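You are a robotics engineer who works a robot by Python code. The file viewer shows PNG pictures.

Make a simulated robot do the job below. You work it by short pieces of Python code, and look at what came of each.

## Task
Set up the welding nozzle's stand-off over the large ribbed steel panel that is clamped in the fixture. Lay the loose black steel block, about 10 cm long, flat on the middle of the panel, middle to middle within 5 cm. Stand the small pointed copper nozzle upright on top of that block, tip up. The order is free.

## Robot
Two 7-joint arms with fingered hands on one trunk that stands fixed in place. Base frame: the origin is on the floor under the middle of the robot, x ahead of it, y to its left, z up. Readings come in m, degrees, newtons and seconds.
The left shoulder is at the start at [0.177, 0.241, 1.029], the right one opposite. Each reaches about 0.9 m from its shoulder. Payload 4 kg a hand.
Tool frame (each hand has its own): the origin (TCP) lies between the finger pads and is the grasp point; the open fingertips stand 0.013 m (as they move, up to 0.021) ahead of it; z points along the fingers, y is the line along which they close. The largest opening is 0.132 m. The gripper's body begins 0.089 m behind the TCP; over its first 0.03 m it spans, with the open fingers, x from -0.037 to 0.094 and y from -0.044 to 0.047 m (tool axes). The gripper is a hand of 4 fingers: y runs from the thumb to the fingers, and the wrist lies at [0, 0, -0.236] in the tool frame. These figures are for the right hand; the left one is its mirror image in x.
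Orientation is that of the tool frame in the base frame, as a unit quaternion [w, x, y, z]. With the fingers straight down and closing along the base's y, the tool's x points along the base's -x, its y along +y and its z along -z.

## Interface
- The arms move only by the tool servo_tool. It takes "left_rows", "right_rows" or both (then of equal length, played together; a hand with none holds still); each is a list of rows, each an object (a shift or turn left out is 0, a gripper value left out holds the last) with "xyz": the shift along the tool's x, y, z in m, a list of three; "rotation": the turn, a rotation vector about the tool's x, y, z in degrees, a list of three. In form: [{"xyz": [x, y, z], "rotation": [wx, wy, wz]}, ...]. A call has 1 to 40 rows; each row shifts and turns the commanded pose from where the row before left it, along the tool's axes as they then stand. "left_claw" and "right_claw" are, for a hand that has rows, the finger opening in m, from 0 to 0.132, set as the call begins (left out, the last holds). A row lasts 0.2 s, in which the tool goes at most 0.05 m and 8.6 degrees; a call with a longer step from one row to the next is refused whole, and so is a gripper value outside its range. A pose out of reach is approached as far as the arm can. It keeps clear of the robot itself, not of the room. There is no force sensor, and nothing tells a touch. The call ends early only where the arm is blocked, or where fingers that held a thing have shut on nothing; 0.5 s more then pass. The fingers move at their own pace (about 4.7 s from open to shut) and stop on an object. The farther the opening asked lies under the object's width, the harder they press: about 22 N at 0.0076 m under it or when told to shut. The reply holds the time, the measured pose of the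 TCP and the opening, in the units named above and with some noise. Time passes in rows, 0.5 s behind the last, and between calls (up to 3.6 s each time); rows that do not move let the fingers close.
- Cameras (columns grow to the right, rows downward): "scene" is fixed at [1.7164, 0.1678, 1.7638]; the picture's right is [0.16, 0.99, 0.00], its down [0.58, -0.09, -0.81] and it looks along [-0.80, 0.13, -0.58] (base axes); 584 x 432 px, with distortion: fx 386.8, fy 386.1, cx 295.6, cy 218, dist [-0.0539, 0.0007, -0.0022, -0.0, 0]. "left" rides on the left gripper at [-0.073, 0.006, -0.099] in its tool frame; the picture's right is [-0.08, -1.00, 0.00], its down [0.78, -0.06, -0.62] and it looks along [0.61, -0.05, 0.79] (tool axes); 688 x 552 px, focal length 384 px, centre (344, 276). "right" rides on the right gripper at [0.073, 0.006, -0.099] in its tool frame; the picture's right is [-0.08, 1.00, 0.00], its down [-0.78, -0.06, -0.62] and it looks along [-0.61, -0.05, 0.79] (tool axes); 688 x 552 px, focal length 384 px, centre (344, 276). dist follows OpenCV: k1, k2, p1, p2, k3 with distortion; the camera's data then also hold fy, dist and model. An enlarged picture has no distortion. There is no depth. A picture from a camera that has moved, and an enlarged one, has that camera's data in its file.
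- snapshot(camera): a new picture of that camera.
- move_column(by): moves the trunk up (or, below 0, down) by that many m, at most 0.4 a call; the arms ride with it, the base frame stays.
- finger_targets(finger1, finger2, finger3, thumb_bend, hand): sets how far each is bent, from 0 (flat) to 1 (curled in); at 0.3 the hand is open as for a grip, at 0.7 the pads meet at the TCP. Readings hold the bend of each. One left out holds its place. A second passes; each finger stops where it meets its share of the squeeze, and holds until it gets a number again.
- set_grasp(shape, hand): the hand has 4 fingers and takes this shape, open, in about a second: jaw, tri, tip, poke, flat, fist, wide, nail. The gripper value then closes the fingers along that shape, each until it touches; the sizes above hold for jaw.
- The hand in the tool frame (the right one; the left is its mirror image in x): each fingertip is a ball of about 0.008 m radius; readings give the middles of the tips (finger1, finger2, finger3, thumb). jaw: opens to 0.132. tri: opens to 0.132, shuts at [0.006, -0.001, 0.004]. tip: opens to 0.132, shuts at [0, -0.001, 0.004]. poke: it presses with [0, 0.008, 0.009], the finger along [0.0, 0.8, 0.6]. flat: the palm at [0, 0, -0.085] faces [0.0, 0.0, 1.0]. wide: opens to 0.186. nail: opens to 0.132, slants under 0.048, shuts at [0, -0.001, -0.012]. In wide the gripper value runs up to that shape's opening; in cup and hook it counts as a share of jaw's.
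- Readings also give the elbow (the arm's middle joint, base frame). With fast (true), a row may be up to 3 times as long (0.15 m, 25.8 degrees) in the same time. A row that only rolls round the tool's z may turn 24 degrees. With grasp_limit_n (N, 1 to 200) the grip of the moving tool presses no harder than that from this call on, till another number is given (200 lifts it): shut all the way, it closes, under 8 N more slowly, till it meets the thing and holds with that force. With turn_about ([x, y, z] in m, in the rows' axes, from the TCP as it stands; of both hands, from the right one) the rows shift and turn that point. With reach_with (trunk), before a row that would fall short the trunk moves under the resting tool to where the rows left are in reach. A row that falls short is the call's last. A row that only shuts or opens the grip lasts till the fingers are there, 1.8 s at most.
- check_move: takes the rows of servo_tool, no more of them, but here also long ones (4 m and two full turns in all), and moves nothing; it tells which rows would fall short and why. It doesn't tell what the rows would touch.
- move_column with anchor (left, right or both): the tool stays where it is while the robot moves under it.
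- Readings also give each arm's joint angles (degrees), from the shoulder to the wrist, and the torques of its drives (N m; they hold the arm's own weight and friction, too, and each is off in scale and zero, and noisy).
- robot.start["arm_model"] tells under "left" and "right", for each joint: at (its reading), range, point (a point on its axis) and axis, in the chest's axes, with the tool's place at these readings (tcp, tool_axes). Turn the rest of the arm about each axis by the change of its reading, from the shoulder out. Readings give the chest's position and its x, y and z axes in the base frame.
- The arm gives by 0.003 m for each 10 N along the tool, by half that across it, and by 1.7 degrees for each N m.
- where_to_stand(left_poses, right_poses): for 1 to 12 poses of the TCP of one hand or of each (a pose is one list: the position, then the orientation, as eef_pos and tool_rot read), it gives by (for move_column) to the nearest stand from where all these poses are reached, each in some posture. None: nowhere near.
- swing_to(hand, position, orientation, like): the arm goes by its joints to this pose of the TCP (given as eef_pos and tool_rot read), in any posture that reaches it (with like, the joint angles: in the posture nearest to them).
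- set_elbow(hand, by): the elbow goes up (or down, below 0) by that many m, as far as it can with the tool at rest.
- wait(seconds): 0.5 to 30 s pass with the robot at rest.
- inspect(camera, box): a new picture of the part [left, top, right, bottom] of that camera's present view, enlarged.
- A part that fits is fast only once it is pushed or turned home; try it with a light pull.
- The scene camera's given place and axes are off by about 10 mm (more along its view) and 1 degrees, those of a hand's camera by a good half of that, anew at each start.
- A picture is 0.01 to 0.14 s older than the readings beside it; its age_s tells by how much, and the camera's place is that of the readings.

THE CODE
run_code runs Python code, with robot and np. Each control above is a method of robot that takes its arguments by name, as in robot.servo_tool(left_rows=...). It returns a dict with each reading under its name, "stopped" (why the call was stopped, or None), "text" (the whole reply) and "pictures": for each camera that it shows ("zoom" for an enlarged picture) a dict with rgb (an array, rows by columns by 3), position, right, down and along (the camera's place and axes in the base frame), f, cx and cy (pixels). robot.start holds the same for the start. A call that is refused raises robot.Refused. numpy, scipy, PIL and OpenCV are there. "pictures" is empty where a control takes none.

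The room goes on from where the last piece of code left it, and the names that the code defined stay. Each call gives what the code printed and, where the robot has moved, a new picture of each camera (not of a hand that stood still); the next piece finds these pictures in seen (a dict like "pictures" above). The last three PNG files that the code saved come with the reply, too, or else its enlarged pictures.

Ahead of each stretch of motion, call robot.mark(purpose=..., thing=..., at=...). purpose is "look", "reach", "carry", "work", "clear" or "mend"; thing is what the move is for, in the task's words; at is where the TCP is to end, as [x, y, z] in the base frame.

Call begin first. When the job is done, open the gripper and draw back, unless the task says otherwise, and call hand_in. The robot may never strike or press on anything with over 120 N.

Request:
begin()

```text
The code runs in /workdir/runs/start0.
time: 0.0
left_eef_pos: [0.3794, 0.5212, 1.0581]
left_tool_rot: [0.0, 0.0, 1.0, 0.0]
left_opening: 0.1317
left_shape: jaw
left_bend: [0.3, 0.3, 0.3, 0.3]
left_fingertips: [[-0.0236, 0.0744, 0.0053], [0.0002, 0.0744, 0.0055], [0.023, 0.0741, 0.0048], [0.0003, -0.0756, 0.0039]]
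left_joint angles: [169.6, -11.4, -92.7, 108.5, 39.7, -86.2, -6.6]
left_joint torques: [9.86, -2.71, -4.34, -5.93, 0.02, 0.03, 0.02]
left_elbow: [0.3961, 0.2042, 1.2904]
right_eef_pos: [0.4554, 0.0733, 1.1603]
right_tool_rot: [-0.001, 0.0, 1.0, -0.001]
right_opening: 0.132
right_shape: jaw
right_bend: [0.3, 0.3, 0.3, 0.3]
right_fingertips: [[0.023, 0.0739, 0.0052], [-0.0002, 0.0746, 0.005], [-0.0238, 0.0743, 0.0055], [0.0001, -0.075, 0.0043]]
right_joint angles: [169.6, 1.9, 94.2, 76.2, -41.6, -104.7, -7.1]
right_joint torques: [12.6, 5.18, 5.0, -4.15, 0.09, 0.01, 0.04]
right_elbow: [0.3957, -0.2227, 1.294]
trunk travel left (down, up): [-0.051, 0.3]
chest position: [0.1586, -0.0005, 1.0382]
chest axes: [[0.8678, 0.0002, -0.497], [-0.0002, 1.0, 0.0], [0.497, 0.0001, 0.8678]]
at 0 s; pictures: scene, right, left
```

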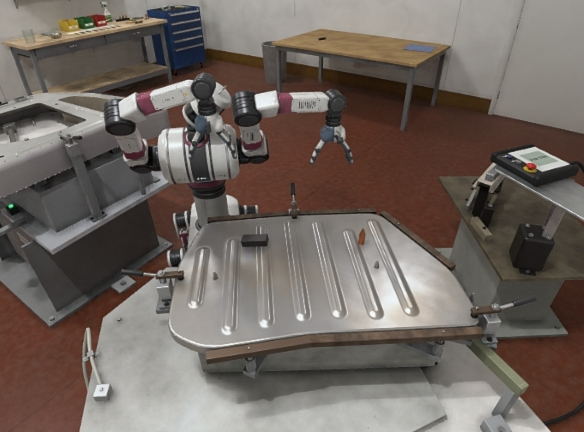

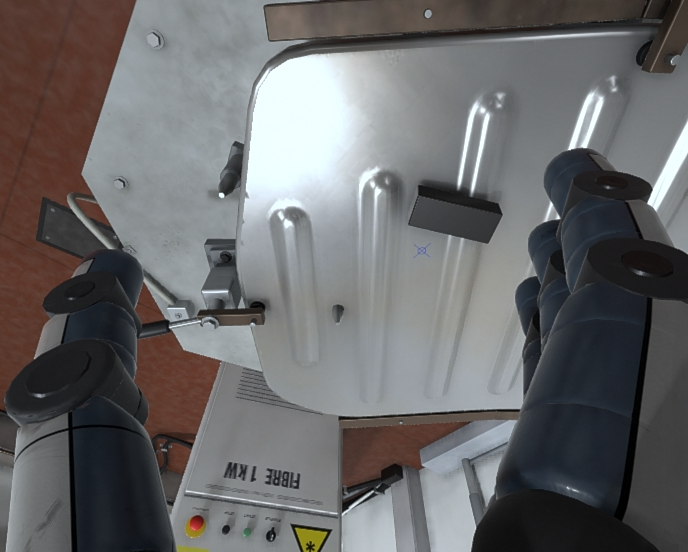

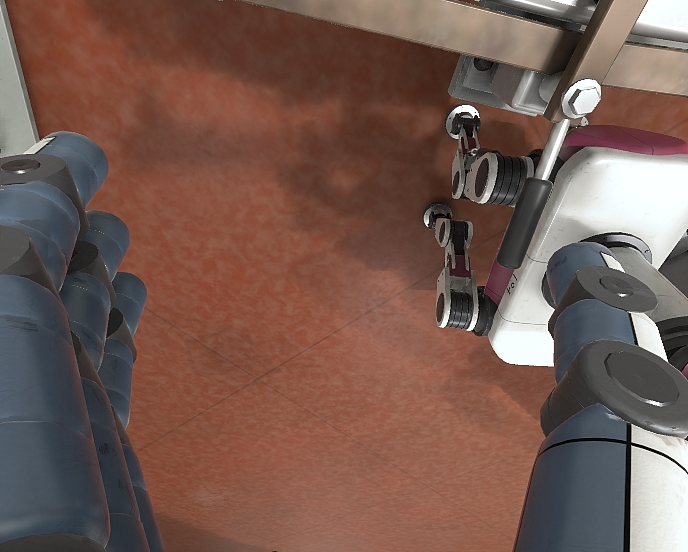

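```python
import numpy as np, cv2
from PIL import Image
print(robot.start.keys())
for k,v in robot.start['pictures'].items():
    print(k,{a:b for a,b in v.items() if a!='rgb'})
print(robot.start['arm_model'])
z1=robot.inspect(camera='scene',box=[150,180,510,400])
z2=robot.inspect(camera='scene',box=[330,215,410,275])
z3=robot.inspect(camera='scene',box=[215,215,295,275])
for z in (z1,z2,z3):
    print({a:b for a,b in z['pictures']['zoom'].items() if a!='rgb'}, z['pictures']['zoom']['rgb'].shape)
```

```text
dict_keys(['stopped', 'text', 'time', 'left_eef_pos', 'left_tool_rot', 'left_opening', 'left_shape', 'left_bend', 'left_fingertips', 'left_joint angles', 'left_joint torques', 'left_elbow', 'right_eef_pos', 'right_tool_rot', 'right_opening', 'right_shape', 'right_bend', 'right_fingertips', 'right_joint angles', 'right_joint torques', 'right_elbow', 'trunk travel left (down, up)', 'chest position', 'chest axes', 'pictures', 'arm_model'])
scene {'position': array([1.7164, 0.1678, 1.7638]), 'right': array([0.1591, 0.9873, 0.    ]), 'down': array([ 0.5775, -0.0931, -0.8111]), 'along': array([-0.8007,  0.129 , -0.585 ]), 'f': 386.8, 'cx': 295.6, 'cy': 218.0, 'fy': 386.1, 'dist': array([-0.0539,  0.0007, -0.0022, -0.    ,  0.    ]), 'model': 'radial', 'age_s': 0.03}
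right {'position': array([0.3825, 0.0797, 1.2585]), 'right': array([7.800e-02, 9.969e-01, 8.000e-04]), 'down': array([ 0.7852, -0.062 ,  0.6161]), 'along': array([ 0.6143, -0.0475, -0.7877]), 'f': 383.6, 'cx': 344.0, 'cy': 276.0, 'age_s': 0.051}
left {'position': array([0.4529, 0.526 , 1.1567]), 'right': array([ 0.0787, -0.9969, -0.0012]), 'down': array([-0.7846, -0.0626,  0.6168]), 'along': array([-0.6149, -0.0476, -0.7871]), 'f': 383.6, 'cx': 344.0, 'cy': 276.0, 'age_s': 0.033}
{'left': {'at': [169.6, -11.38, -92.74, 108.51, 39.71, -86.22, -6.6], 'range': [[-66.0, 170.0], [-23.0, 147.0], [-147.0, 147.0], [2.0, 144.0], [-164.0, 164.0], [-115.0, 115.0], [-172.0, 172.0]], 'point': [[0.02, 0.1702, 0.0], [0.02, 0.2412, 0.0], [0.0382, 0.2209, 0.0993], [0.0804, 0.2033, 0.3371], [0.0786, 0.3075, 0.3553], [0.0642, 0.5211, 0.3307], [0.0915, 0.5211, 0.2829]], 'axis': [[0.0, -1.0, 0.0], [-0.9836, 0.0, 0.1806], [-0.1771, 0.1973, -0.9642], [-0.9841, -0.0468, 0.1711], [0.067, -0.9912, 0.1142], [0.862, 0.1151, 0.4936], [-0.4969, 0.0, 0.8678]], 'slides': [False, False, False, False, False, False, False], 'tcp': [0.1816, 0.5211, 0.1256], 'tool_axes': [[-0.8678, -0.0002, -0.4969], [-0.0002, 1.0, -0.0001], [0.4969, 0.0, -0.8678]]}, 'right': {'at': [169.6, 1.89, 94.25, 76.16, -41.58, -104.68, -7.13], 'range': [[-66.0, 170.0], [-23.0, 147.0], [-147.0, 147.0], [2.0, 144.0], [-164.0, 164.0], [-115.0, 115.0], [-172.0, 172.0]], 'point': [[0.02, -0.1702, 0.0], [0.02, -0.2412, 0.0], [0.0386, -0.2446, 0.1012], [0.0799, -0.2222, 0.3388], [0.0835, -0.1331, 0.3958], [0.0788, 0.0737, 0.4561], [0.1062, 0.0737, 0.4083]], 'axis': [[0.0, -1.0, 0.0], [0.9836, 0.0, -0.1806], [0.1805, -0.033, 0.983], [-0.9813, -0.074, 0.1777], [-0.0218, 0.9599, 0.2796], [0.8609, -0.1242, 0.4933], [0.4972, 0.0, -0.8677]], 'slides':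 [False, False, False, False, False, False, False], 'tcp': [0.1963, 0.0737, 0.251], 'tool_axes': [[-0.8677, 0.0001, -0.4972], [0.0, 1.0, 0.0], [0.4972, 0.0, -0.8677]]}}
{'position': array([1.7164, 0.1678, 1.7638]), 'right': array([0.1591, 0.9873, 0.    ]), 'down': array([ 0.5775, -0.0931, -0.8111]), 'along': array([-0.8007,  0.129 , -0.585 ]), 'f': 609.6, 'cx': 234.7, 'cy': 99.5, 'age_s': 0.03} (436, 584, 3)
{'position': array([1.7164, 0.1678, 1.7638]), 'right': array([0.1591, 0.9873, 0.    ]), 'down': array([ 0.5775, -0.0931, -0.8111]), 'along': array([-0.8007,  0.129 , -0.585 ]), 'f': 2784.1, 'cx': -246.5, 'cy': 21.6, 'age_s': 0.03} (436, 584, 3)
{'position': array([1.7164, 0.1678, 1.7638]), 'right': array([0.1591, 0.9873, 0.    ]), 'down': array([ 0.5775, -0.0931, -0.8111]), 'along': array([-0.8007,  0.129 , -0.585 ]), 'f': 2796.0, 'cx': 586.7, 'cy': 21.7, 'age_s': 0.03} (436, 584, 3)
at 0 s; pictures: 002_zoom.png, 003_zoom.png, 004_zoom.png
```

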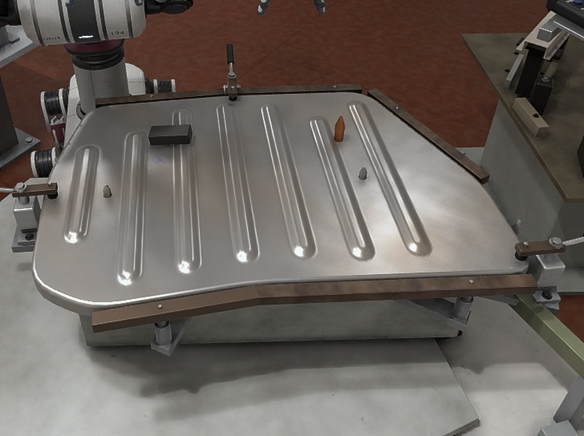

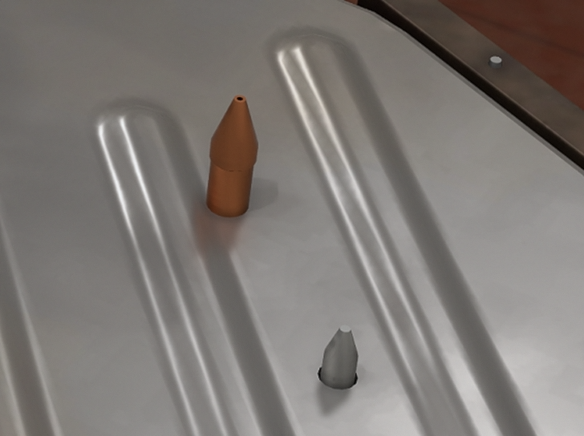

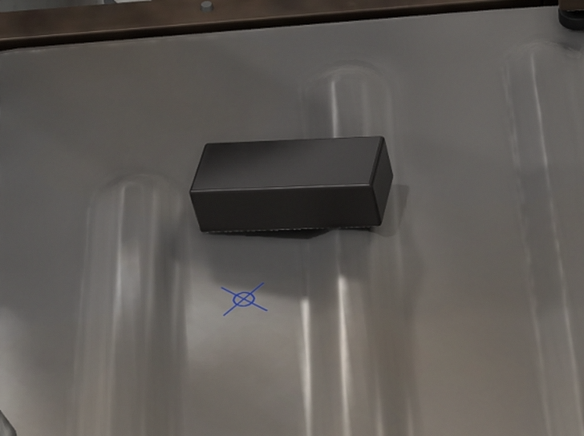

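```python
Z1,Z2,Z3=[z['pictures']['zoom'] for z in (z1,z2,z3)]
def info(z): print({a:b for a,b in z.items() if a!='rgb'}, z['rgb'].shape)
R1=robot.inspect(camera='right',box=[380,150,530,280])['pictures']['zoom'];info(R1)
R2=robot.inspect(camera='right',box=[200,0,688,440])['pictures']['zoom'];info(R2)
R3=robot.inspect(camera='right',box=[220,250,400,400])['pictures']['zoom'];info(R3)
```

```text
{'position': array([0.3825, 0.0797, 1.2585]), 'right': array([7.800e-02, 9.969e-01, 8.000e-04]), 'down': array([ 0.7852, -0.062 ,  0.6161]), 'along': array([ 0.6143, -0.0475, -0.7877]), 'f': 1628.7, 'cx': -127.3, 'cy': 535.0, 'age_s': 0.051} (552, 688, 3)
{'position': array([0.3825, 0.0797, 1.2585]), 'right': array([7.800e-02, 9.969e-01, 8.000e-04]), 'down': array([ 0.7852, -0.062 ,  0.6161]), 'along': array([ 0.6143, -0.0475, -0.7877]), 'f': 481.2, 'cx': 256.4, 'cy': 346.3, 'age_s': 0.051} (552, 688, 3)
{'position': array([0.3825, 0.0797, 1.2585]), 'right': array([7.800e-02, 9.969e-01, 8.000e-04]), 'down': array([ 0.7852, -0.062 ,  0.6161]), 'along': array([ 0.6143, -0.0475, -0.7877]), 'f': 1411.6, 'cx': 469.1, 'cy': 95.7, 'age_s': 0.051} (552, 688, 3)
at 0 s; pictures: 005_zoom.png, 006_zoom.png, 007_zoom.png
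```

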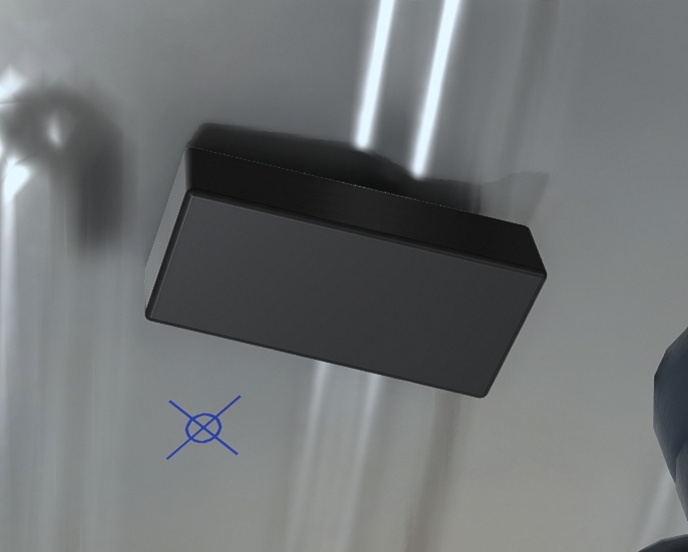

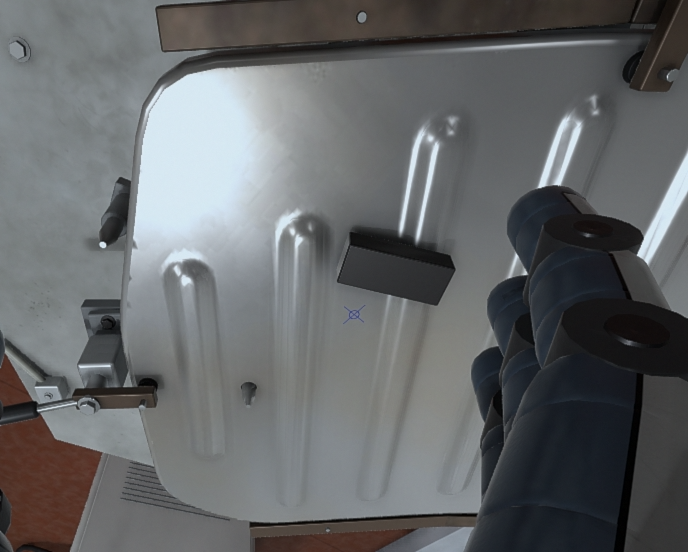

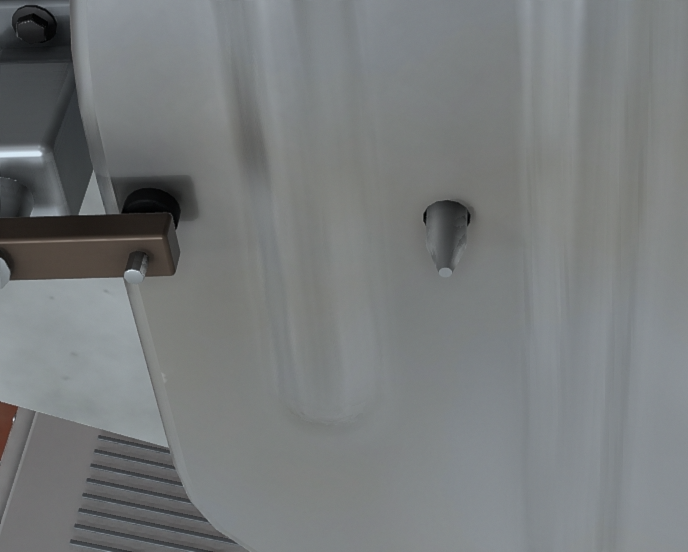

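```python
def ray(c,u,v):
    if 'dist' in c:
        K=np.array([[c['f'],0,c['cx']],[0,c['fy'],c['cy']],[0,0,1]])
        x,y=cv2.undistortPoints(np.array([[[u,v]]],float),K,np.array(c['dist']))[0,0]
    else:
        x=(u-c['cx'])/c['f'];y=(v-c['cy'])/c['f']
    d=c['right']*x+c['down']*y+c['along']
    return np.array(c['position']),d/np.linalg.norm(d)
def tri(*rs):
    A=np.zeros((3,3));b=np.zeros(3)
    for p,d in rs:
        M=np.eye(3)-np.outer(d,d);A+=M;b+=M@p
    X=np.linalg.solve(A,b)
    return X,[np.linalg.norm(np.cross(X-p,d)) for p,d in rs]
def onz(c,u,v,z):
    p,d=ray(c,u,v);return p+d*(z-p[2])/d[2]
def proj(c,X):
    q=np.array(X)-c['position'];x=q@c['right']/(q@c['along']);y=q@c['down']/(q@c['along'])
    return np.array([c['cx']+c['f']*x,c['cy']+c['f']*y])
np.set_printoptions(precision=4,suppress=True)
pairs={'cross':((244,299),(203,428)),'b near-robot right(-y)':((205,143),(191,192)),'b near +y':((384,137),(546,275)),'b far -y':((190,190),(146,317)),'b far +y':((373,184),(485,397))}
for k,(a,b) in pairs.items(): print(k,*tri(ray(Z3,*a),ray(R1,*b)))
Z4=robot.inspect(camera='scene',box=[150,250,270,370])['pictures']['zoom'];info(Z4)
Z5=robot.inspect(camera='scene',box=[180,180,320,280])['pictures']['zoom'];info(Z5)
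Z6=robot.inspect(camera='scene',box=[340,200,500,350])['pictures']['zoom'];info(Z6)
```

```text
cross [0.6685 0.1622 0.849 ] [np.float64(0.003945291124910697), np.float64(0.003945291124910686)]
b near-robot right(-y) [0.5759 0.1502 0.876 ] [np.float64(0.0035927764056208882), np.float64(0.0035927764056209025)]
b near +y [0.6009 0.2404 0.8873] [np.float64(0.0034928358232375173), np.float64(0.003492835823237593)]
b far -y [0.6122 0.1403 0.8756] [np.float64(0.004184521567801176), np.float64(0.0041845215678012115)]
b far +y [0.6377 0.2308 0.8874] [np.float64(0.003875502119695154), np.float64(0.0038755021196951378)]
{'position': array([1.7164, 0.1678, 1.7638]), 'right': array([0.1591, 0.9873, 0.    ]), 'down': array([ 0.5775, -0.0931, -0.8111]), 'along': array([-0.8007,  0.129 , -0.585 ]), 'f': 1369.7, 'cx': 599.9, 'cy': -113.9, 'age_s': 0.03} (436, 584, 3)
{'position': array([1.7164, 0.1678, 1.7638]), 'right': array([0.1591, 0.9873, 0.    ]), 'down': array([ 0.5775, -0.0931, -0.8111]), 'along': array([-0.8007,  0.129 , -0.585 ]), 'f': 1603.3, 'cx': 482.5, 'cy': 167.4, 'age_s': 0.03} (436, 584, 3)
{'position': array([1.7164, 0.1678, 1.7638]), 'right': array([0.1591, 0.9873, 0.    ]), 'down': array([ 0.5775, -0.0931, -0.8111]), 'along': array([-0.8007,  0.129 , -0.585 ]), 'f': 1096.8, 'cx': -68.0, 'cy': 51.2, 'age_s': 0.03} (436, 584, 3)
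at 0 s; pictures: 008_zoom.png, 009_zoom.png, 010_zoom.png
```

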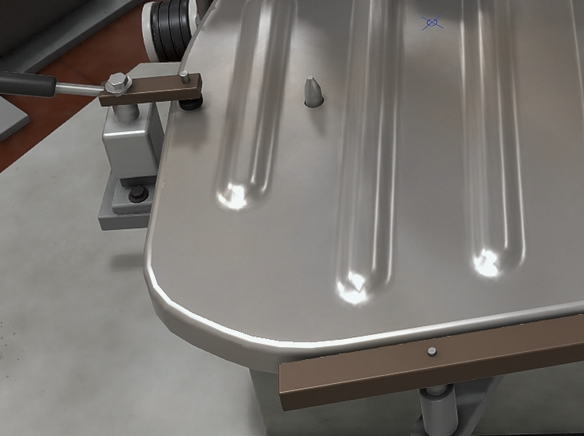

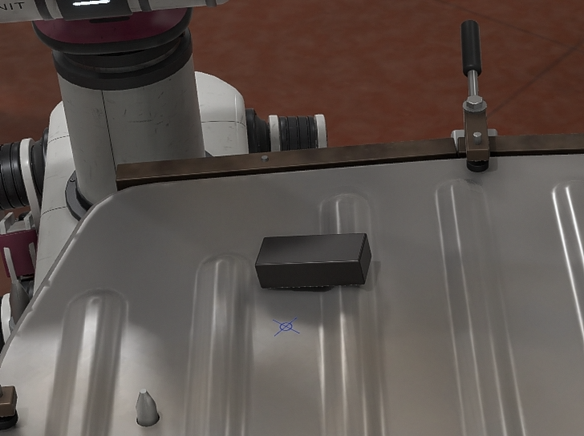

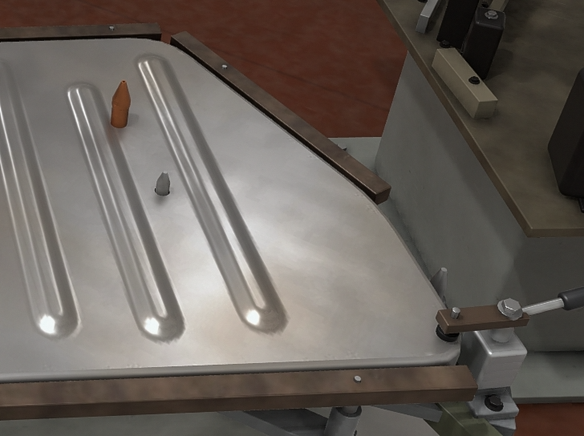

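```python
S=robot.start['pictures']
P={'pin tip':(Z4,(311,77),R3,(445,272)),'pin base':(Z4,(313.5,102),R3,(447,216)),'stud':(Z4,(184,73),R3,(134,277)),'screw near':(Z5,(265,157),R2,(362,17)),'stud2':(Z5,(477,134),R2,(673,75)),'screw far':(Z4,(431,351),R2,(328,530)),'hex':(Z5,(474,101),S['left'],(584,98))}
for k,(c1,a,c2,b) in P.items(): print(k,*tri(ray(c1,*a),ray(c2,*b)))
def rectify(c,z,x0,x1,y0,y1,s=1000):
    # image: columns = +y, rows = +x  (view from above as the scene camera sees)
    ys=np.arange(y0,y1,1/s);xs=np.arange(x0,x1,1/s)
    Y,X=np.meshgrid(ys,xs)
    Q=np.stack([X,Y,np.full_like(X,z)],-1)-c['position']
    w=Q@c['along'];u=c['cx']+c['f']*(Q@c['right'])/w;v=c['cy']+c['f']*(Q@c['down'])/w
    return cv2.remap(c['rgb'],u.astype('f4'),v.astype('f4'),cv2.INTER_CUBIC)
im=rectify(Z1,0.849,0.3,1.3,-0.2,1.1,800)
for x in np.arange(0.3,1.3,0.1): cv2.line(im,(0,int(round((x-.3)*800))),(15,int(round((x-.3)*800))),(255,255,0));cv2.putText(im,'%.1f'%x,(17,int(round((x-.3)*800))+4),0,0.4,(255,255,0))
for y in np.arange(-0.2,1.1,0.1): cv2.line(im,(int(round((y+.2)*800)),0),(int(round((y+.2)*800)),15),(255,255,0));cv2.putText(im,'%.1f'%y,(int(round((y+.2)*800))-10,28),0,0.4,(255,255,0))
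Image.fromarray(im).save('rect.png')
```

```text
pin tip [0.761  0.0461 0.8795] [np.float64(0.004871427924221286), np.float64(0.004871427924221269)]
pin base [0.7616 0.0455 0.8481] [np.float64(0.003949586064302112), np.float64(0.00394958606430209)]
stud [ 0.7452 -0.0679  0.8883] [np.float64(0.004630539458187178), np.float64(0.004630539458187254)]
screw near [0.4139 0.1566 0.8486] [np.float64(0.004437395785711934), np.float64(0.00443739578571196)]
stud2 [0.4609 0.3628 0.885 ] [np.float64(0.002513474840320969), np.float64(0.0025134748403213623)]
screw far [1.0576 0.139  0.8556] [np.float64(0.0030613606815980653), np.float64(0.003061360681598023)]
hex [0.4041 0.3687 0.8893] [np.float64(0.0025241676167949735), np.float64(0.0025241676167948855)]
at 0 s; pictures: rect.png
```

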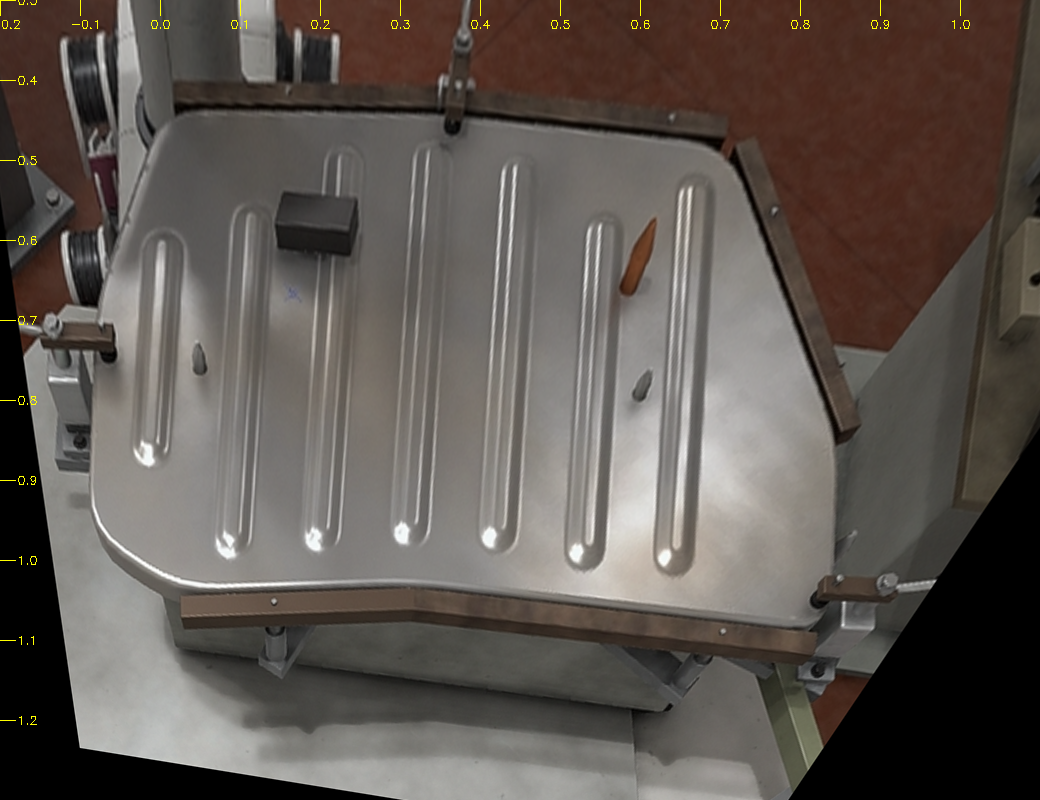

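```python
from scipy.spatial.transform import Rotation as Rot, Slerp
out=np.array([(175,113),(450,122),(690,142),(725,160),(745,195),(815,380),(835,440),(835,570),(825,610),(800,626),(600,603),(415,585),(230,590),(180,585),(130,560),(100,530),(91,490),(95,380),(105,290),(145,170),(160,130)],float)
XY=np.c_[0.3+out[:,1]/800,-0.2+out[:,0]/800]
m=cv2.moments(XY.astype('f4'));print('centroid',m['m10']/m['m00'],m['m01']/m['m00'])
a=np.radians(-2.8);Rr=np.array([[np.cos(a),-np.sin(a)],[np.sin(a),np.cos(a)]]);L=XY@Rr
print('bbox mid',Rr@((L.min(0)+L.max(0))/2),L.max(0)-L.min(0))
print('handle top',tri(ray(Z5,470,22),ray(S['left'],510,264)))
nb=onz(Z2,227.5,204,0.849);print('nozzle base',nb)
p,d=ray(Z2,240,98);print('tip',tri((p,d),(nb,np.array([0,0,1.]))))
print('block bottom corners',tri(ray(Z3,200,231),(np.array([0.6122,0.1403,0.8756]),np.array([-0.03,-0.118,0.9925]))))
def q2R(q): return Rot.from_quat([q[1],q[2],q[3],q[0]])
def R2q(R): q=R.as_quat();return [q[3],q[0],q[1],q[2]]
DOWN=q2R([0,0,1,0])
def yawR(d): return Rot.from_euler('z',d,degrees=True)*DOWN
last=robot.start
def pose(r=None,h='left'):
    r=r or last
    return np.array(r[h+'_eef_pos']),q2R(r[h+'_tool_rot'])
def rows_from(poses,p0,R0):
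    rows=[]
    for p,R in poses:
        rows.append({'xyz':[float(v) for v in R0.inv().apply(p-p0)],'rotation':[float(v) for v in (R0.inv()*R).as_rotvec(degrees=True)]})
        p0,R0=p,R
    return rows
def ease(n,ramp=0.3):
    t=(np.arange(n)+0.5)/n
    v=np.minimum(1,np.minimum(t,1-t)/ramp);v=np.sin(v*np.pi/2)
    return np.cumsum(v)/v.sum()
def bez(pts,n,R0,R1,r0=0,r1=1,ramp=0.3):
    pts=[np.array(p,float) for p in pts]
    def B(t):
        q=pts
        while len(q)>1:q=[a*(1-t)+b*t for a,b in zip(q,q[1:])]
        return q[0]
    T=np.linspace(0,1,400);C=np.array([B(t) for t in T]);s=np.r_[0,np.cumsum(np.linalg.norm(np.diff(C,axis=0),axis=1))]
    sl=Slerp([0,1],Rot.concatenate([R0,R1]));res=[]
    for e in ease(n,ramp):
        t=np.interp(e*s[-1],s,T) if s[-1]>1e-9 else e
        res.append((B(t),sl(float(np.clip((e-r0)/(r1-r0),0,1)))))
    return res
def mx(rows): return max(np.linalg.norm(r['xyz']) for r in rows),max(np.linalg.norm(r['rotation']) for r in rows)
Cs=np.array([[0.5759,0.1502,0.876],[0.6009,0.2404,0.8873],[0.6122,0.1403,0.8756],[0.6377,0.2308,0.8874]])
ctop=Cs.mean(0);ax=(Cs[1]+Cs[3]-Cs[0]-Cs[2])/2;print(ctop,np.linalg.norm(ax));ax/=np.linalg.norm(ax)
ty=np.cross([0,0,1],ax);ty/=np.linalg.norm(ty);tx=-ax;tz=np.cross(tx,ty)
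Rg=Rot.from_matrix(np.c_[tx,ty,tz]);print(Rg.as_matrix())
p0,R0=pose()
pre=ctop-tz*0.085
path=bez([p0,[0.56,0.36,1.06],pre+[0,0.02,0.06],pre],16,R0,Rg,0,0.9)
rows=rows_from(path,p0,R0);print(mx(rows))
more=[(ctop,Rg),(ctop+[0,0,0.06],Rg),(np.array([0.762,0.378,0.94]),yawR(-2.8)),(np.array([0.762,0.378,0.875]),yawR(-2.8)),(np.array([0.762,0.378,0.98]),yawR(-2.8)),(np.array([0.66,0.585,0.98]),yawR(-2.8)),(np.array([0.66,0.585,0.88]),yawR(-2.8))]
print(robot.check_move(left_rows=rows_from(path+more,p0,R0))['text'])
```

```text
centroid 0.7639431043559914 0.3730097338538495
bbox mid [0.758  0.3879] [0.6079 0.9355]
handle top (array([0.2858, 0.3832, 0.9102]), [np.float64(0.002991602056561704), np.float64(0.002991602056561654)])
nozzle base [0.6616 0.5849 0.849 ]
tip (array([0.6615, 0.5847, 0.9176]), [np.float64(0.00028238673471113116), np.float64(0.00028238673471125476)])
block bottom corners (array([0.6128, 0.1454, 0.8492]), [np.float64(0.0019116309552584213), np.float64(0.0019115137916143798)])
[0.6067 0.1904 0.8816] 0.09452030205199304
[[-0.2671 -0.9631  0.0329]
 [-0.9559  0.2692  0.1177]
 [-0.1222 -0.     -0.9925]]
(np.float64(0.03499384293339127), np.float64(6.615830497017308))
left hand would fall short: row 3, 4, 5, 6, 7, 8, 9, 10, 11, 12, 13, 14, 15, 16, 17, 18, 19, 20, 21, 22 (row 3: the arm would meet the other arm; short by 0.016 m and 3.0 degrees; another posture of the arm reaches the last pose; with reach_with the robot looks for a place from which the rows are in reach)
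left fingertips at the last pose, as now bent (base frame): [[0.686, 0.658, 0.874], [0.663, 0.659, 0.874], [0.64, 0.66, 0.874], [0.656, 0.509, 0.875]]
at 0 s; pictures: scene
```

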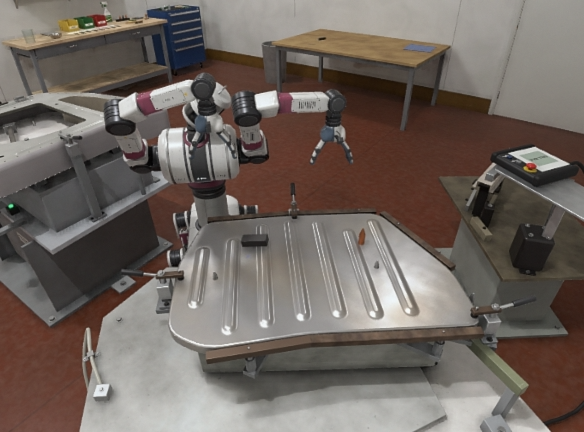

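```python
pr0,Rr0=pose(h='right')
for dy in (0.10,0.15,0.2,0.25):
    rp=bez([pr0,pr0+[0,-dy,0]],10,Rr0,Rr0)
    N=len(path+more)
    rr=rows_from(rp+[rp[-1]]*(N-len(rp)),pr0,Rr0)
    print(dy,mx(rr),robot.check_move(left_rows=rows_from(path+more,p0,R0),right_rows=rr)['text'])
print(robot.where_to_stand(left_poses=[list(p)+R2q(R) for p,R in [path[-1]]+more])['text'])
```

```text
0.1 (np.float64(0.012716654751512535), np.float64(0.0)) left hand would fall short: row 5, 6, 7, 8, 9, 10, 11, 12, 13, 14, 15, 16, 17, 18, 19, 20, 21, 22 (row 5: the arm would meet the other arm; short by 0.026 m and 5.0 degrees; another posture of the arm reaches the last pose; with reach_with the robot looks for a place from which the rows are in reach)
left fingertips at the last pose, as now bent (base frame): [[0.686, 0.658, 0.874], [0.663, 0.659, 0.874], [0.64, 0.66, 0.874], [0.656, 0.509, 0.875]]
right fingertips at the last pose, as now bent (base frame): [[0.431, 0.048, 1.154], [0.454, 0.048, 1.154], [0.477, 0.048, 1.154], [0.454, -0.101, 1.155]]
0.15 (np.float64(0.019074982127268745), np.float64(0.0)) left hand would fall short: row 5, 6, 7, 8, 9, 10, 11, 12, 13, 14, 15, 16, 17, 18, 19, 20, 21, 22 (row 5: the arm would meet the robot's body; short by 0.009 m and 2.0 degrees; another posture of the arm reaches the last pose; with reach_with the robot looks for a place from which the rows are in reach)
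left fingertips at the last pose, as now bent (base frame): [[0.686, 0.658, 0.874], [0.663, 0.659, 0.874], [0.64, 0.66, 0.874], [0.656, 0.509, 0.875]]
right fingertips at the last pose, as now bent (base frame): [[0.431, -0.002, 1.154], [0.454, -0.002, 1.154], [0.477, -0.002, 1.154], [0.454, -0.151, 1.155]]
0.2 (np.float64(0.02543330950302516), np.float64(0.0)) left hand would fall short: row 5, 6, 7, 8, 9, 10, 11, 12, 13, 14, 15, 16, 17, 18, 19, 20, 21, 22 (row 5: the arm would meet the robot's body; short by 0.009 m and 2.0 degrees; another posture of the arm reaches the last pose; with reach_with the robot looks for a place from which the rows are in reach)
left fingertips at the last pose, as now bent (base frame): [[0.686, 0.658, 0.874], [0.663, 0.659, 0.874], [0.64, 0.66, 0.874], [0.656, 0.509, 0.875]]
right fingertips at the last pose, as now bent (base frame): [[0.431, -0.052, 1.154], [0.454, -0.052, 1.154], [0.477, -0.052, 1.154], [0.454, -0.201, 1.155]]
0.25 (np.float64(0.031791636878781254), np.float64(0.0)) left hand would fall short: row 5, 6, 7, 8, 9, 10, 11, 12, 13, 14, 15, 16, 17, 18, 19, 20, 21, 22 (row 5: the arm would meet the robot's body; short by 0.009 m and 2.0 degrees; another posture of the arm reaches the last pose; with reach_with the robot looks for a place from which the rows are in reach)
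left fingertips at the last pose, as now bent (base frame): [[0.686, 0.658, 0.874], [0.663, 0.659, 0.874], [0.64, 0.66, 0.874], [0.656, 0.509, 0.875]]
right fingertips at the last pose, as now bent (base frame): [[0.431, -0.102, 1.153], [0.454, -0.102, 1.153], [0.477, -0.102, 1.153], [0.454, -0.251, 1.154]]
by: None
at 0 s; pictures: scene
```

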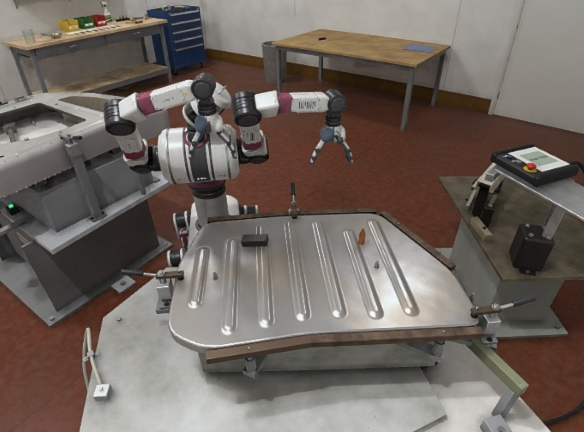

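```python
from scipy.optimize import least_squares
AM=robot.start['arm_model']
def fk(q,h='left',r=None):
    r=r or last;M=AM[h]
    Rm=np.eye(3);t=np.zeros(3);pts=[]
    for i in range(7):
        pt=np.array(M['point'][i]);a=np.array(M['axis'][i]);a=a/np.linalg.norm(a)
        pts.append(Rm@pt+t)
        Ri=Rot.from_rotvec(a*np.radians(q[i]-M['at'][i])).as_matrix()
        t=Rm@(pt-Ri@pt)+t;Rm=Rm@Ri
    C=np.array(r['chest axes']).T;c=np.array(r['chest position'])
    return c+C@(Rm@np.array(M['tcp'])+t),Rot.from_matrix(C@Rm@np.array(M['tool_axes']).T),[c+C@p for p in pts]
for h in ('left','right'):
    p,R,pts=fk(AM[h]['at'],h);print(p,R2q(R),np.array(pts))
def ik(p,R,q0,h='left',w=0.0002,r=None):
    lo,hi=np.array(AM[h]['range']).T
    def f(q):
        a,b,_=fk(q,h,r);return np.r_[(a-p)*10,(b.inv()*R).as_rotvec()*3,w*(q-q0)]
    s=least_squares(f,np.clip(q0,lo+.01,hi-.01),bounds=(lo,hi));return s.x,np.linalg.norm(s.fun[:6])
q=np.array(AM['left']['at'])
for p,R in path+more:
    q,e=ik(p,R,q);print(p,q.round(0),round(e,3),fk(q)[2][3])
for p,R in [path[-1]]+more:
    print(p,robot.where_to_stand(left_poses=[list(p)+R2q(R)])['text'])
```

```text
[0.3785 0.5206 1.0569] [np.float64(-4.33884308123502e-05), np.float64(-0.0002116236708735753), np.float64(0.9999999766465569), np.float64(6.304885678129309e-06)] [[0.1759 0.1697 1.0283]
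 [0.1759 0.2407 1.0283]
 [0.2411 0.2204 1.1054]
 [0.3959 0.2028 1.2908]
 [0.4033 0.3071 1.3075]
 [0.3786 0.5206 1.2933]
 [0.3785 0.5206 1.2382]]
[0.4537 0.0733 1.1585] [np.float64(0.00011161932244099485), np.float64(-8.081137209905253e-05), np.float64(0.9999999905003016), np.float64(3.1694852937525784e-06)] [[ 0.176  -0.1707  1.0283]
 [ 0.176  -0.2417  1.0283]
 [ 0.2424 -0.2451  1.1068]
 [ 0.3964 -0.2227  1.2925]
 [ 0.4278 -0.1335  1.3402]
 [ 0.4536  0.0733  1.3948]
 [ 0.4537  0.0733  1.3397]]
[0.3836 0.5174 1.0581] [169. -12. -93. 108.  40. -87.  -5.] 0.0 [0.3978 0.1992 1.2886]
[0.3958 0.5062 1.0582] [168. -14. -93. 109.  42. -88.  -1.] 0.0 [0.403  0.1872 1.2818]
[0.4142 0.4885 1.058 ] [166. -17. -93. 109.  44. -90.   5.] 0.0 [0.4098 0.1686 1.2708]
[0.4365 0.4658 1.0573] [163. -21. -93. 110.  47. -92.  14.] 0.0 [0.4161 0.1457 1.2563]
[0.4599 0.44   1.056 ] [ 147.  -23. -109.  110.   57. -105.   16.] 0.0 [0.4625 0.1332 1.1866]
[0.4824 0.4133 1.0539] [ 136.  -23. -120.  109.   63. -115.   21.] 0.035 [0.485  0.131  1.1339]
[0.5036 0.3856 1.051 ] [ 137.  -23. -117.  106.   65. -115.   33.] 0.317 [0.4844 0.1317 1.1361]
[0.5236 0.3572 1.0471] [ 138.  -23. -113.  101.   67. -115.   45.] 0.587 [0.4829 0.1324 1.1413]
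[0.5422 0.328  1.042 ] [ 140.  -23. -108.   94.   68. -115.   59.] 0.837 [0.4793 0.1333 1.1514]
[0.5592 0.2981 1.0353] [ 144.  -23. -100.   84.   67. -115.   77.] 1.054 [0.4716 0.1343 1.1695]
[0.5744 0.2679 1.0266] [170. -23. -49.  81.  40. -91. 112.] 0.903 [0.3993 0.1278 1.2651]
[0.5875 0.2377 1.0151] [170. -23. -40.  77.  35. -89. 129.] 0.94 [0.4009 0.1248 1.2621]
[0.597  0.2109 1.0007] [170. -23. -32.  74.  31. -87. 143.] 0.943 [0.4021 0.1214 1.2593]
[0.6022 0.1918 0.9847] [170. -23. -25.  74.  27. -83. 150.] 0.927 [0.4026 0.1186 1.2573]
[0.6038 0.1826 0.9712] [170. -23. -22.  75.  26. -80. 153.] 0.91 [0.4027 0.117  1.2562]
[0.6039 0.1804 0.9659] [170. -23. -20.  76.  25. -79. 153.] 0.903 [0.4027 0.1165 1.2559]
[0.6067 0.1904 0.8816] [170. -23. -14.  93.  25. -57. 152.] 0.611 [0.4027 0.1134 1.2543]
[0.6067 0.1904 0.9416] [170. -23. -20.  82.  26. -73. 151.] 0.814 [0.4028 0.1162 1.2558]
[0.762 0.378 0.94 ] [159.   8. -13.  52.   6. -77.  71.] 0.0 [0.4577 0.2948 1.219 ]
[0.762 0.378 0.875] [156.   8. -13.  58.   6. -68.  71.] 0.0 [0.4683 0.2955 1.2022]
[0.762 0.378 0.98 ] [160.   8. -14.  46.   5. -83.  72.] 0.0 [0.4546 0.2957 1.2233]
[0.66  0.585 0.98 ] [168.  27. -23.  50.  -3. -81.  53.] 0.0 [0.3979 0.4052 1.2341]
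[0.66  0.585 0.88 ] [164.  28. -22.  61.  -2. -67.  53.] 0.0 [0.41   0.4133 1.213 ]
[0.6039 0.1804 0.9659] by: 0.0
[0.6067 0.1904 0.8816] by: 0.0
[0.6067 0.1904 0.9416] by: 0.0
[0.762 0.378 0.94 ] by: 0.0
[0.762 0.378 0.875] by: 0.0
[0.762 0.378 0.98 ] by: None
[0.66  0.585 0.98 ] by: 0.0
[0.66  0.585 0.88 ] by: 0.0
at 0 s; pictures: scene
```

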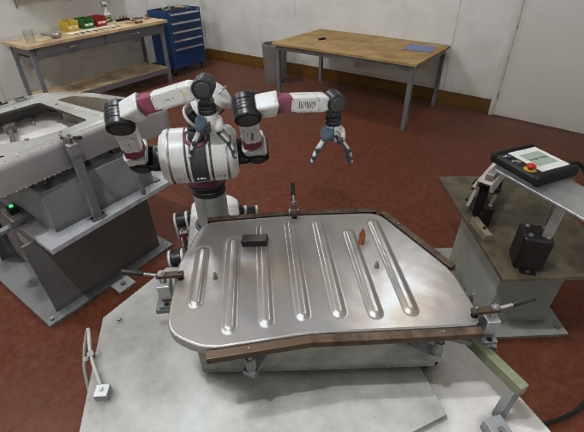

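```python
def ik3(p,R,q3,h='left',seeds=None,r=None):
    lo,hi=np.array(AM[h]['range']).T;idx=[0,1,3,4,5,6];best=None
    for s0 in seeds or [[150,20,70,0,-70,0],[140,40,70,-30,-70,100],[140,40,70,-30,-70,-60]]:
        def f(x):
            q=np.insert(x,2,q3);a,b,_=fk(q,h,r);return np.r_[(a-p)*10,(b.inv()*R).as_rotvec()*3]
        s=least_squares(f,np.array(s0,float),bounds=(lo[idx],hi[idx]),max_nfev=40)
        e=np.linalg.norm(s.fun)
        if best is None or e<best[1]:best=(np.insert(s.x,2,q3),e)
        if e<1e-3:break
    return best
Rg2=Rg*Rot.from_euler('z',180,degrees=True)
for nm,(p,R) in {'start':(p0,R0),'pre':(pre,Rg),'pre flip':(pre,Rg2),'grasp':(ctop,Rg),'place':(np.array([0.762,0.378,0.875]),yawR(-2.8)),'above':(np.array([0.762,0.378,0.96]),yawR(-2.8))}.items():
    print(nm)
    for q3 in range(-100,101,20):
        q,e=ik3(p,R,q3)
        if e<0.02: print('  ',q.round(0),round(e,3),fk(q)[2][3])
```

```text
start
   [ 162.  -10. -100.  108.   45.  -92.  -12.] 0.0 [0.4255 0.2078 1.2635]
pre
   [ 165.   33.   60.  102.  -60.  -86. -138.] 0.0 [0.4022 0.4032 1.231 ]
   [ 150.   37.   80.  102.  -70.  -99. -132.] 0.0 [0.4317 0.4234 1.1693]
   [ 134.   37.  100.  102.  -79. -111. -129.] 0.0 [0.4572 0.4234 1.1074]
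pre flip
   [165.  33.  60. 102. -60. -86.  42.] 0.0 [0.4022 0.4032 1.231 ]
   [150.  37.  80. 102. -70. -99.  48.] 0.0 [0.4317 0.4234 1.1693]
   [ 134.   37.  100.  102.  -79. -111.   51.] 0.0 [0.4571 0.4234 1.1074]
grasp
   [ 169.   26.   40.  108.  -57.  -65. -141.] 0.0 [0.4019 0.3719 1.2528]
   [ 155.   36.   60.  108.  -70.  -80. -133.] 0.0 [0.4251 0.4204 1.1843]
   [ 139.   40.   80.  108.  -79.  -94. -130.] 0.0 [0.4425 0.4398 1.1177]
   [ 124.   40.  100.  108.  -88. -107. -128.] 0.0 [0.4561 0.4398 1.0524]
place
   [ 123.  -14. -100.   58.   93. -101.   44.] 0.0 [0.5151 0.1856 1.0533]
   [133. -14. -80.  58.  76. -91.  45.] 0.0 [0.5087 0.1856 1.0985]
   [142. -11. -60.  58.  58. -82.  49.] 0.0 [0.499  0.2013 1.1414]
   [149.  -5. -40.  58.  38. -74.  56.] 0.0 [0.4866 0.2325 1.177 ]
   [154.   4. -20.  58.  15. -69.  67.] 0.0 [0.473  0.2773 1.1989]
   [156.  15.   0.  58.  -9. -68.  79.] 0.0 [0.4607 0.3282 1.2013]
   [154.  25.  20.  58. -32. -72.  90.] 0.0 [0.4522 0.3746 1.1846]
   [149.  33.  40.  58. -51. -79.  97.] 0.0 [0.4483 0.4091 1.1554]
   [142.  38.  60.  58. -67. -86. 102.] 0.0 [0.4482 0.4304 1.1211]
   [133.  40.  80.  58. -81. -94. 104.] 0.0 [0.4509 0.4403 1.0854]
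   [ 123.   40.  100.   58.  -94. -102.  104.] 0.0 [0.456  0.4403 1.0498]
above
   [ 132.  -11. -100.   50.   89. -107.   47.] 0.0 [0.5103 0.2064 1.1041]
   [140. -11. -80.  50.  71. -98.  49.] 0.0 [0.4996 0.2064 1.1412]
   [148.  -8. -60.  50.  53. -90.  53.] 0.0 [0.4866 0.2196 1.1757]
   [154.  -2. -40.  50.  33. -84.  60.] 0.0 [0.4726 0.2456 1.2034]
   [159.   5. -20.  50.  13. -80.  68.] 0.0 [0.4594 0.282  1.2197]
   [160.  14.   0.  50.  -9. -80.  78.] 0.0 [0.4494 0.323  1.221 ]
   [159.  22.  20.  50. -30. -83.  87.] 0.0 [0.4443 0.3612 1.2076]
   [154.  29.  40.  50. -48. -89.  94.] 0.0 [0.4442 0.3908 1.184 ]
   [148.  34.  60.  50. -64. -95.  98.] 0.0 [0.448  0.4098 1.1552]
   [ 140.   36.   80.   50.  -79. -102.  100.] 0.0 [0.4546 0.419  1.1247]
   [ 132.   36.  100.   50.  -94. -109.  101.] 0.0 [0.4633 0.419  1.0942]
at 0 s; pictures: none, as the robot has not moved
```

```python
qs=np.array(AM['left']['at'])
qe,_=ik3(pre,Rg2,68);print(qe)
for t in np.linspace(0,1,11):
    q=qs+(qe-qs)*t;p,R,pts=fk(q);print(round(t,1),p,R.as_matrix()[:,2],pts[3],pts[5])
# rows that follow the joint-space arc
n=26
jp=[]
for e in ease(n,0.25):
    p,R,_=fk(qs+(qe-qs)*e);jp.append((p,R))
rows=rows_from(jp,p0,R0);print(mx(rows))
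moreA=[(ctop,Rg2),(ctop+[0,0,0.06],Rg2),(np.array([0.762,0.378,0.92]),yawR(177.2)),(np.array([0.762,0.378,0.875]),yawR(177.2)),(np.array([0.762,0.378,0.95]),yawR(177.2)),(np.array([0.66,0.585,0.96]),yawR(177.2)),(np.array([0.66,0.585,0.88]),yawR(177.2))]
print(robot.check_move(left_rows=rows_from(jp+moreA,p0,R0))['text'])
```

```text
[158.7056  34.908   68.     102.123  -64.1302 -91.0422  44.4493]
0.0 [0.3785 0.5206 1.0569] [-0.0001  0.     -1.    ] [0.3959 0.2028 1.2908] [0.3786 0.5206 1.2933]
0.1 [0.3798 0.4867 0.9884] [-0.2585 -0.218  -0.9411] [0.4084 0.2298 1.2823] [0.4409 0.5382 1.2108]
0.2 [0.3761 0.4507 0.9396] [-0.5025 -0.3282 -0.7998] [0.4188 0.2546 1.2723] [0.4949 0.5282 1.1287]
0.3 [0.3741 0.4179 0.9059] [-0.7007 -0.3185 -0.6384] [0.4269 0.2771 1.2615] [0.5397 0.4932 1.0568]
0.4 [0.3791 0.3894 0.8816] [-0.8307 -0.208  -0.5164] [0.4327 0.2978 1.2509] [0.5754 0.4385 1.0036]
0.5 [0.3945 0.3622 0.8629] [-0.8792 -0.0408 -0.4747] [0.436  0.3171 1.241 ] [0.6022 0.3718 0.9751]
0.6 [0.4216 0.3322 0.8501] [-0.8412  0.128  -0.5253] [0.4369 0.3358 1.2322] [0.6204 0.3019 0.9743]
0.7 [0.4598 0.2964 0.8475] [-0.7188  0.2475 -0.6496] [0.4353 0.3543 1.2246] [0.6296 0.2379 1.001 ]
0.8 [0.5064 0.2553 0.8618] [-0.5208  0.2852 -0.8046] [0.4311 0.3733 1.2181] [0.6295 0.1879 1.052 ]
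0.9 [0.5567 0.2137 0.8999] [-0.2627  0.235  -0.9358] [0.4243 0.3931 1.2121] [0.6187 0.1582 1.1211]
1.0 [0.6039 0.1804 0.9659] [ 0.0329  0.1177 -0.9925] [0.4146 0.414  1.2063] [0.5961 0.1526 1.2005]
(np.float64(0.034635035158602896), np.float64(8.819003139135216))
left hand would fall short: row 19 (row 19: the arm would meet the other arm; short by 0.014 m and 3.0 degrees; another posture of the arm reaches the last pose; with reach_with the robot looks for a place from which the rows are in reach)
left fingertips at the last pose, as now bent (base frame): [[0.633, 0.512, 0.875], [0.656, 0.511, 0.875], [0.679, 0.51, 0.874], [0.663, 0.661, 0.875]]
at 0 s; pictures: scene
```

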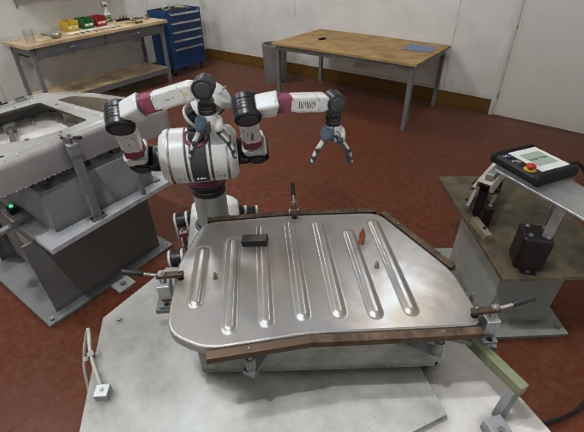

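```python
from scipy.interpolate import CubicSpline
def spl(pts,n,R0,R1,r0=0,r1=1,ramp=0.2):
    pts=np.array(pts,float);u=np.r_[0,np.cumsum(np.linalg.norm(np.diff(pts,axis=0),axis=1))]
    cs=CubicSpline(u,pts,bc_type='natural');T=np.linspace(0,u[-1],500);C=cs(T);s=np.r_[0,np.cumsum(np.linalg.norm(np.diff(C,axis=0),axis=1))]
    sl=Slerp([0,1],Rot.concatenate([R0,R1]))
    return [(cs(np.interp(e*s[-1],s,T)),sl(float(np.clip((e-r0)/(r1-r0),0,1)))) for e in ease(n,ramp)]
for via in ([[0.62,0.52,1.02],[0.70,0.38,0.99]],[[0.64,0.53,1.01],[0.73,0.38,0.985]],[[0.66,0.53,1.01],[0.75,0.38,0.98]],[[0.60,0.47,1.01],[0.73,0.32,0.975]]):
    path=spl([p0]+via+[pre],24,R0,Rg2,0.0,0.97)
    rows=rows_from(path,p0,R0)
    print(via,mx(rows));print(robot.check_move(left_rows=rows_from(path+moreA,p0,R0))['text'].split('\n')[0])
    rp=bez([pr0,pr0+[0,-0.15,0]],8,Rr0,Rr0);N=len(path+moreA)
    rr=rows_from(rp+[rp[-1]]*(N-len(rp)),pr0,Rr0)
    print('  with right aside:',robot.check_move(left_rows=rows_from(path+moreA,p0,R0),right_rows=rr)['text'].split('\n')[0])
```

```text
[[0.62, 0.52, 1.02], [0.7, 0.38, 0.99]] (np.float64(0.03153090244747458), np.float64(5.308971520063688))
left hand would fall short: row 13, 17, 18, 19, 20, 21, 22, 23, 24, 25, 26, 27 (row 13: the arm would meet the other arm; short by 0.03 m and 5.0 degrees; another posture of the arm reaches the last pose; with reach_with the robot looks for a place from which the rows are in reach)
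  with right aside: left hand would fall short: row 15, 17, 18, 19, 20, 21, 22, 23, 24, 25, 26, 27 (row 15: the arm would meet the robot's body; short by 0.02 m and 3.0 degrees; another posture of the arm reaches the last pose; with reach_with the robot looks for a place from which the rows are in reach)
[[0.64, 0.53, 1.01], [0.73, 0.38, 0.985]] (np.float64(0.034077432760856785), np.float64(5.308971520063688))
left hand would fall short: row 14, 18, 19, 20, 21, 22, 23, 24, 25, 26, 27 (row 14: the arm would meet the other arm; short by 0.032 m and 5.0 degrees; another posture of the arm reaches the last pose; with reach_with the robot looks for a place from which the rows are in reach)
  with right aside: left hand would fall short: row 16 (row 16: the arm would meet the robot's body; short by 0.023 m and 4.0 degrees; another posture of the arm reaches the last pose; with reach_with the robot looks for a place from which the rows are in reach)
[[0.66, 0.53, 1.01], [0.75, 0.38, 0.98]] (np.float64(0.03572206436993081), np.float64(5.308971520063688))
left hand would fall short: row 15, 16, 17, 18, 19, 20, 21, 22, 23, 24, 25, 26, 27, 28, 29, 30 (row 15: the arm would meet the other arm; short by 0.034 m and 5.0 degrees; another posture of the arm reaches the last pose; with reach_with the robot looks for a place from which the rows are in reach)
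  with right aside: left hand would fall short: row 17 (row 17: the arm would meet the robot's body; short by 0.035 m and 5.0 degrees; another posture of the arm reaches the last pose; with reach_with the robot looks for a place from which the rows are in reach)
[[0.6, 0.47, 1.01], [0.73, 0.32, 0.975]] (np.float64(0.031027337100969384), np.float64(5.308971520063688))
left hand would fall short: row 18, 19, 20, 21, 22, 23, 24, 25, 26, 27 (row 18: the arm would meet the other arm; short by 0.022 m and 4.0 degrees; another posture of the arm reaches the last pose; with reach_with the robot looks for a place from which the rows are in reach)
  with right aside: left hand would fall short: row 16, 18, 19, 20, 21, 22, 23, 24, 25, 26, 27 (row 16: the arm would meet the robot's body; short by 0.029 m and 5.0 degrees; another posture of the arm reaches the last pose; with reach_with the robot looks for a place from which the rows are in reach)
at 0 s; pictures: scene
```

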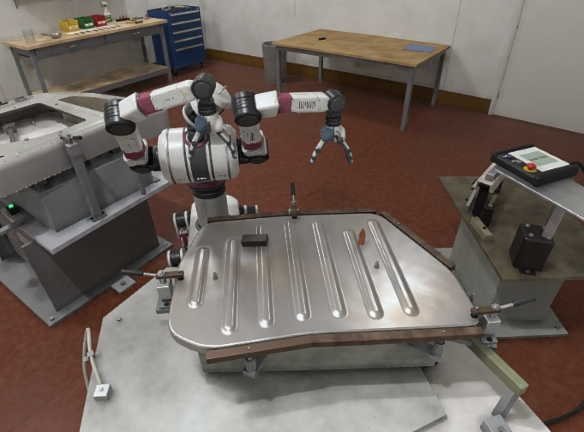

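```python
box=np.array([[x,y,z] for x in(-.04,.04) for y in(-.085,.085) for z in(0.013,-0.05)]+[[-0.1,0,-0.09]])
def evalswing(qa,qb,verbose=False):
    Ps=[];low=9;tilt=0
    for t in np.linspace(0,1,21):
        p,R,pts=fk(qa+(qb-qa)*t);Ps.append(p);l=(p+R.apply(box))[:,2].min();low=min(low,l);tl=np.degrees(np.arccos(-R.as_matrix()[2,2]));tilt=max(tilt,tl)
        if verbose:print(round(t,2),p,round(l,3),round(tl),pts[3])
    return np.linalg.norm(np.diff(Ps,axis=0),axis=1).sum(),low,tilt
for pm in ([0.66,0.42,1.0],[0.70,0.42,1.0],[0.70,0.42,1.02],[0.72,0.35,1.02],[0.70,0.33,1.0],[0.72,0.30,1.02],[0.72,0.36,1.04],[0.68,0.30,1.02],[0.68,0.3,1.05]):
    for q3 in (0,15,30,45):
        qm,e=ik3(np.array(pm),yawR(-65),q3)
        if e<0.01: print(pm,q3,qm.round(0),np.round(evalswing(qs,qm),3),np.round(evalswing(qm,qe),3))
    print(robot.where_to_stand(left_poses=[pm+R2q(yawR(-65))])['text'])
```

```text
[0.66, 0.42, 1.0] 45 [169.  48.  45.  76. -60. -94.  41.] [ 0.481  0.806 47.539] [0.252 0.948 7.019]
by: 0.0
[0.7, 0.42, 1.0] 30 [169.  36.  30.  64. -46. -88.  31.] [ 0.455  0.84  36.805] [0.265 0.944 7.019]
[0.7, 0.42, 1.0] 45 [164.  42.  45.  64. -57. -94.  36.] [ 0.492  0.813 43.746] [0.265 0.948 7.019]
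by: 0.0
[0.7, 0.42, 1.02] 30 [170.  35.  30.  61. -45. -90.  30.] [ 0.449  0.853 36.078] [0.269 0.947 7.019]
[0.7, 0.42, 1.02] 45 [165.  40.  45.  61. -56. -96.  34.] [ 0.485  0.826 42.846] [0.269 0.948 7.019]
by: 0.0
[0.72, 0.35, 1.02] 30 [168.  27.  30.  61. -39. -88.  35.] [ 0.479  0.857 34.066] [0.218 0.942 7.019]
[0.72, 0.35, 1.02] 45 [163.  33.  45.  61. -51. -93.  40.] [ 0.511  0.829 41.084] [0.216 0.948 7.019]
by: 0.0
[0.7, 0.33, 1.0] 45 [165.  36.  45.  72. -52. -89.  46.] [ 0.517  0.811 43.261] [0.183 0.948 7.019]
by: 0.0
[0.72, 0.3, 1.02] 30 [169.  23.  30.  64. -36. -86.  39.] [ 0.498  0.859 33.04 ] [0.181 0.94  7.019]
[0.72, 0.3, 1.02] 45 [164.  29.  45.  64. -48. -91.  45.] [ 0.529  0.83  40.386] [0.178 0.948 7.019]
by: 0.0
[0.72, 0.36, 1.04] 30 [168.  27.  30.  57. -39. -91.  32.] [ 0.471  0.869 33.569] [0.233 0.945 7.019]
[0.72, 0.36, 1.04] 45 [164.  32.  45.  57. -51. -96.  37.] [ 0.503  0.842 40.268] [0.23  0.948 7.019]
by: 0.0
code11:6: RuntimeWarning: invalid value encountered in arccos
  p,R,pts=fk(qa+(qb-qa)*t);Ps.append(p);l=(p+R.apply(box))[:,2].min();low=min(low,l);tl=np.degrees(np.arccos(-R.as_matrix()[2,2]));tilt=max(tilt,tl)
[0.68, 0.3, 1.02] 45 [169.  34.  45.  76. -50. -90.  51.] [ 0.515  0.821 43.306] [0.153 0.948 7.019]
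by: 0.1
by: 0.1
at 0 s; pictures: scene
```

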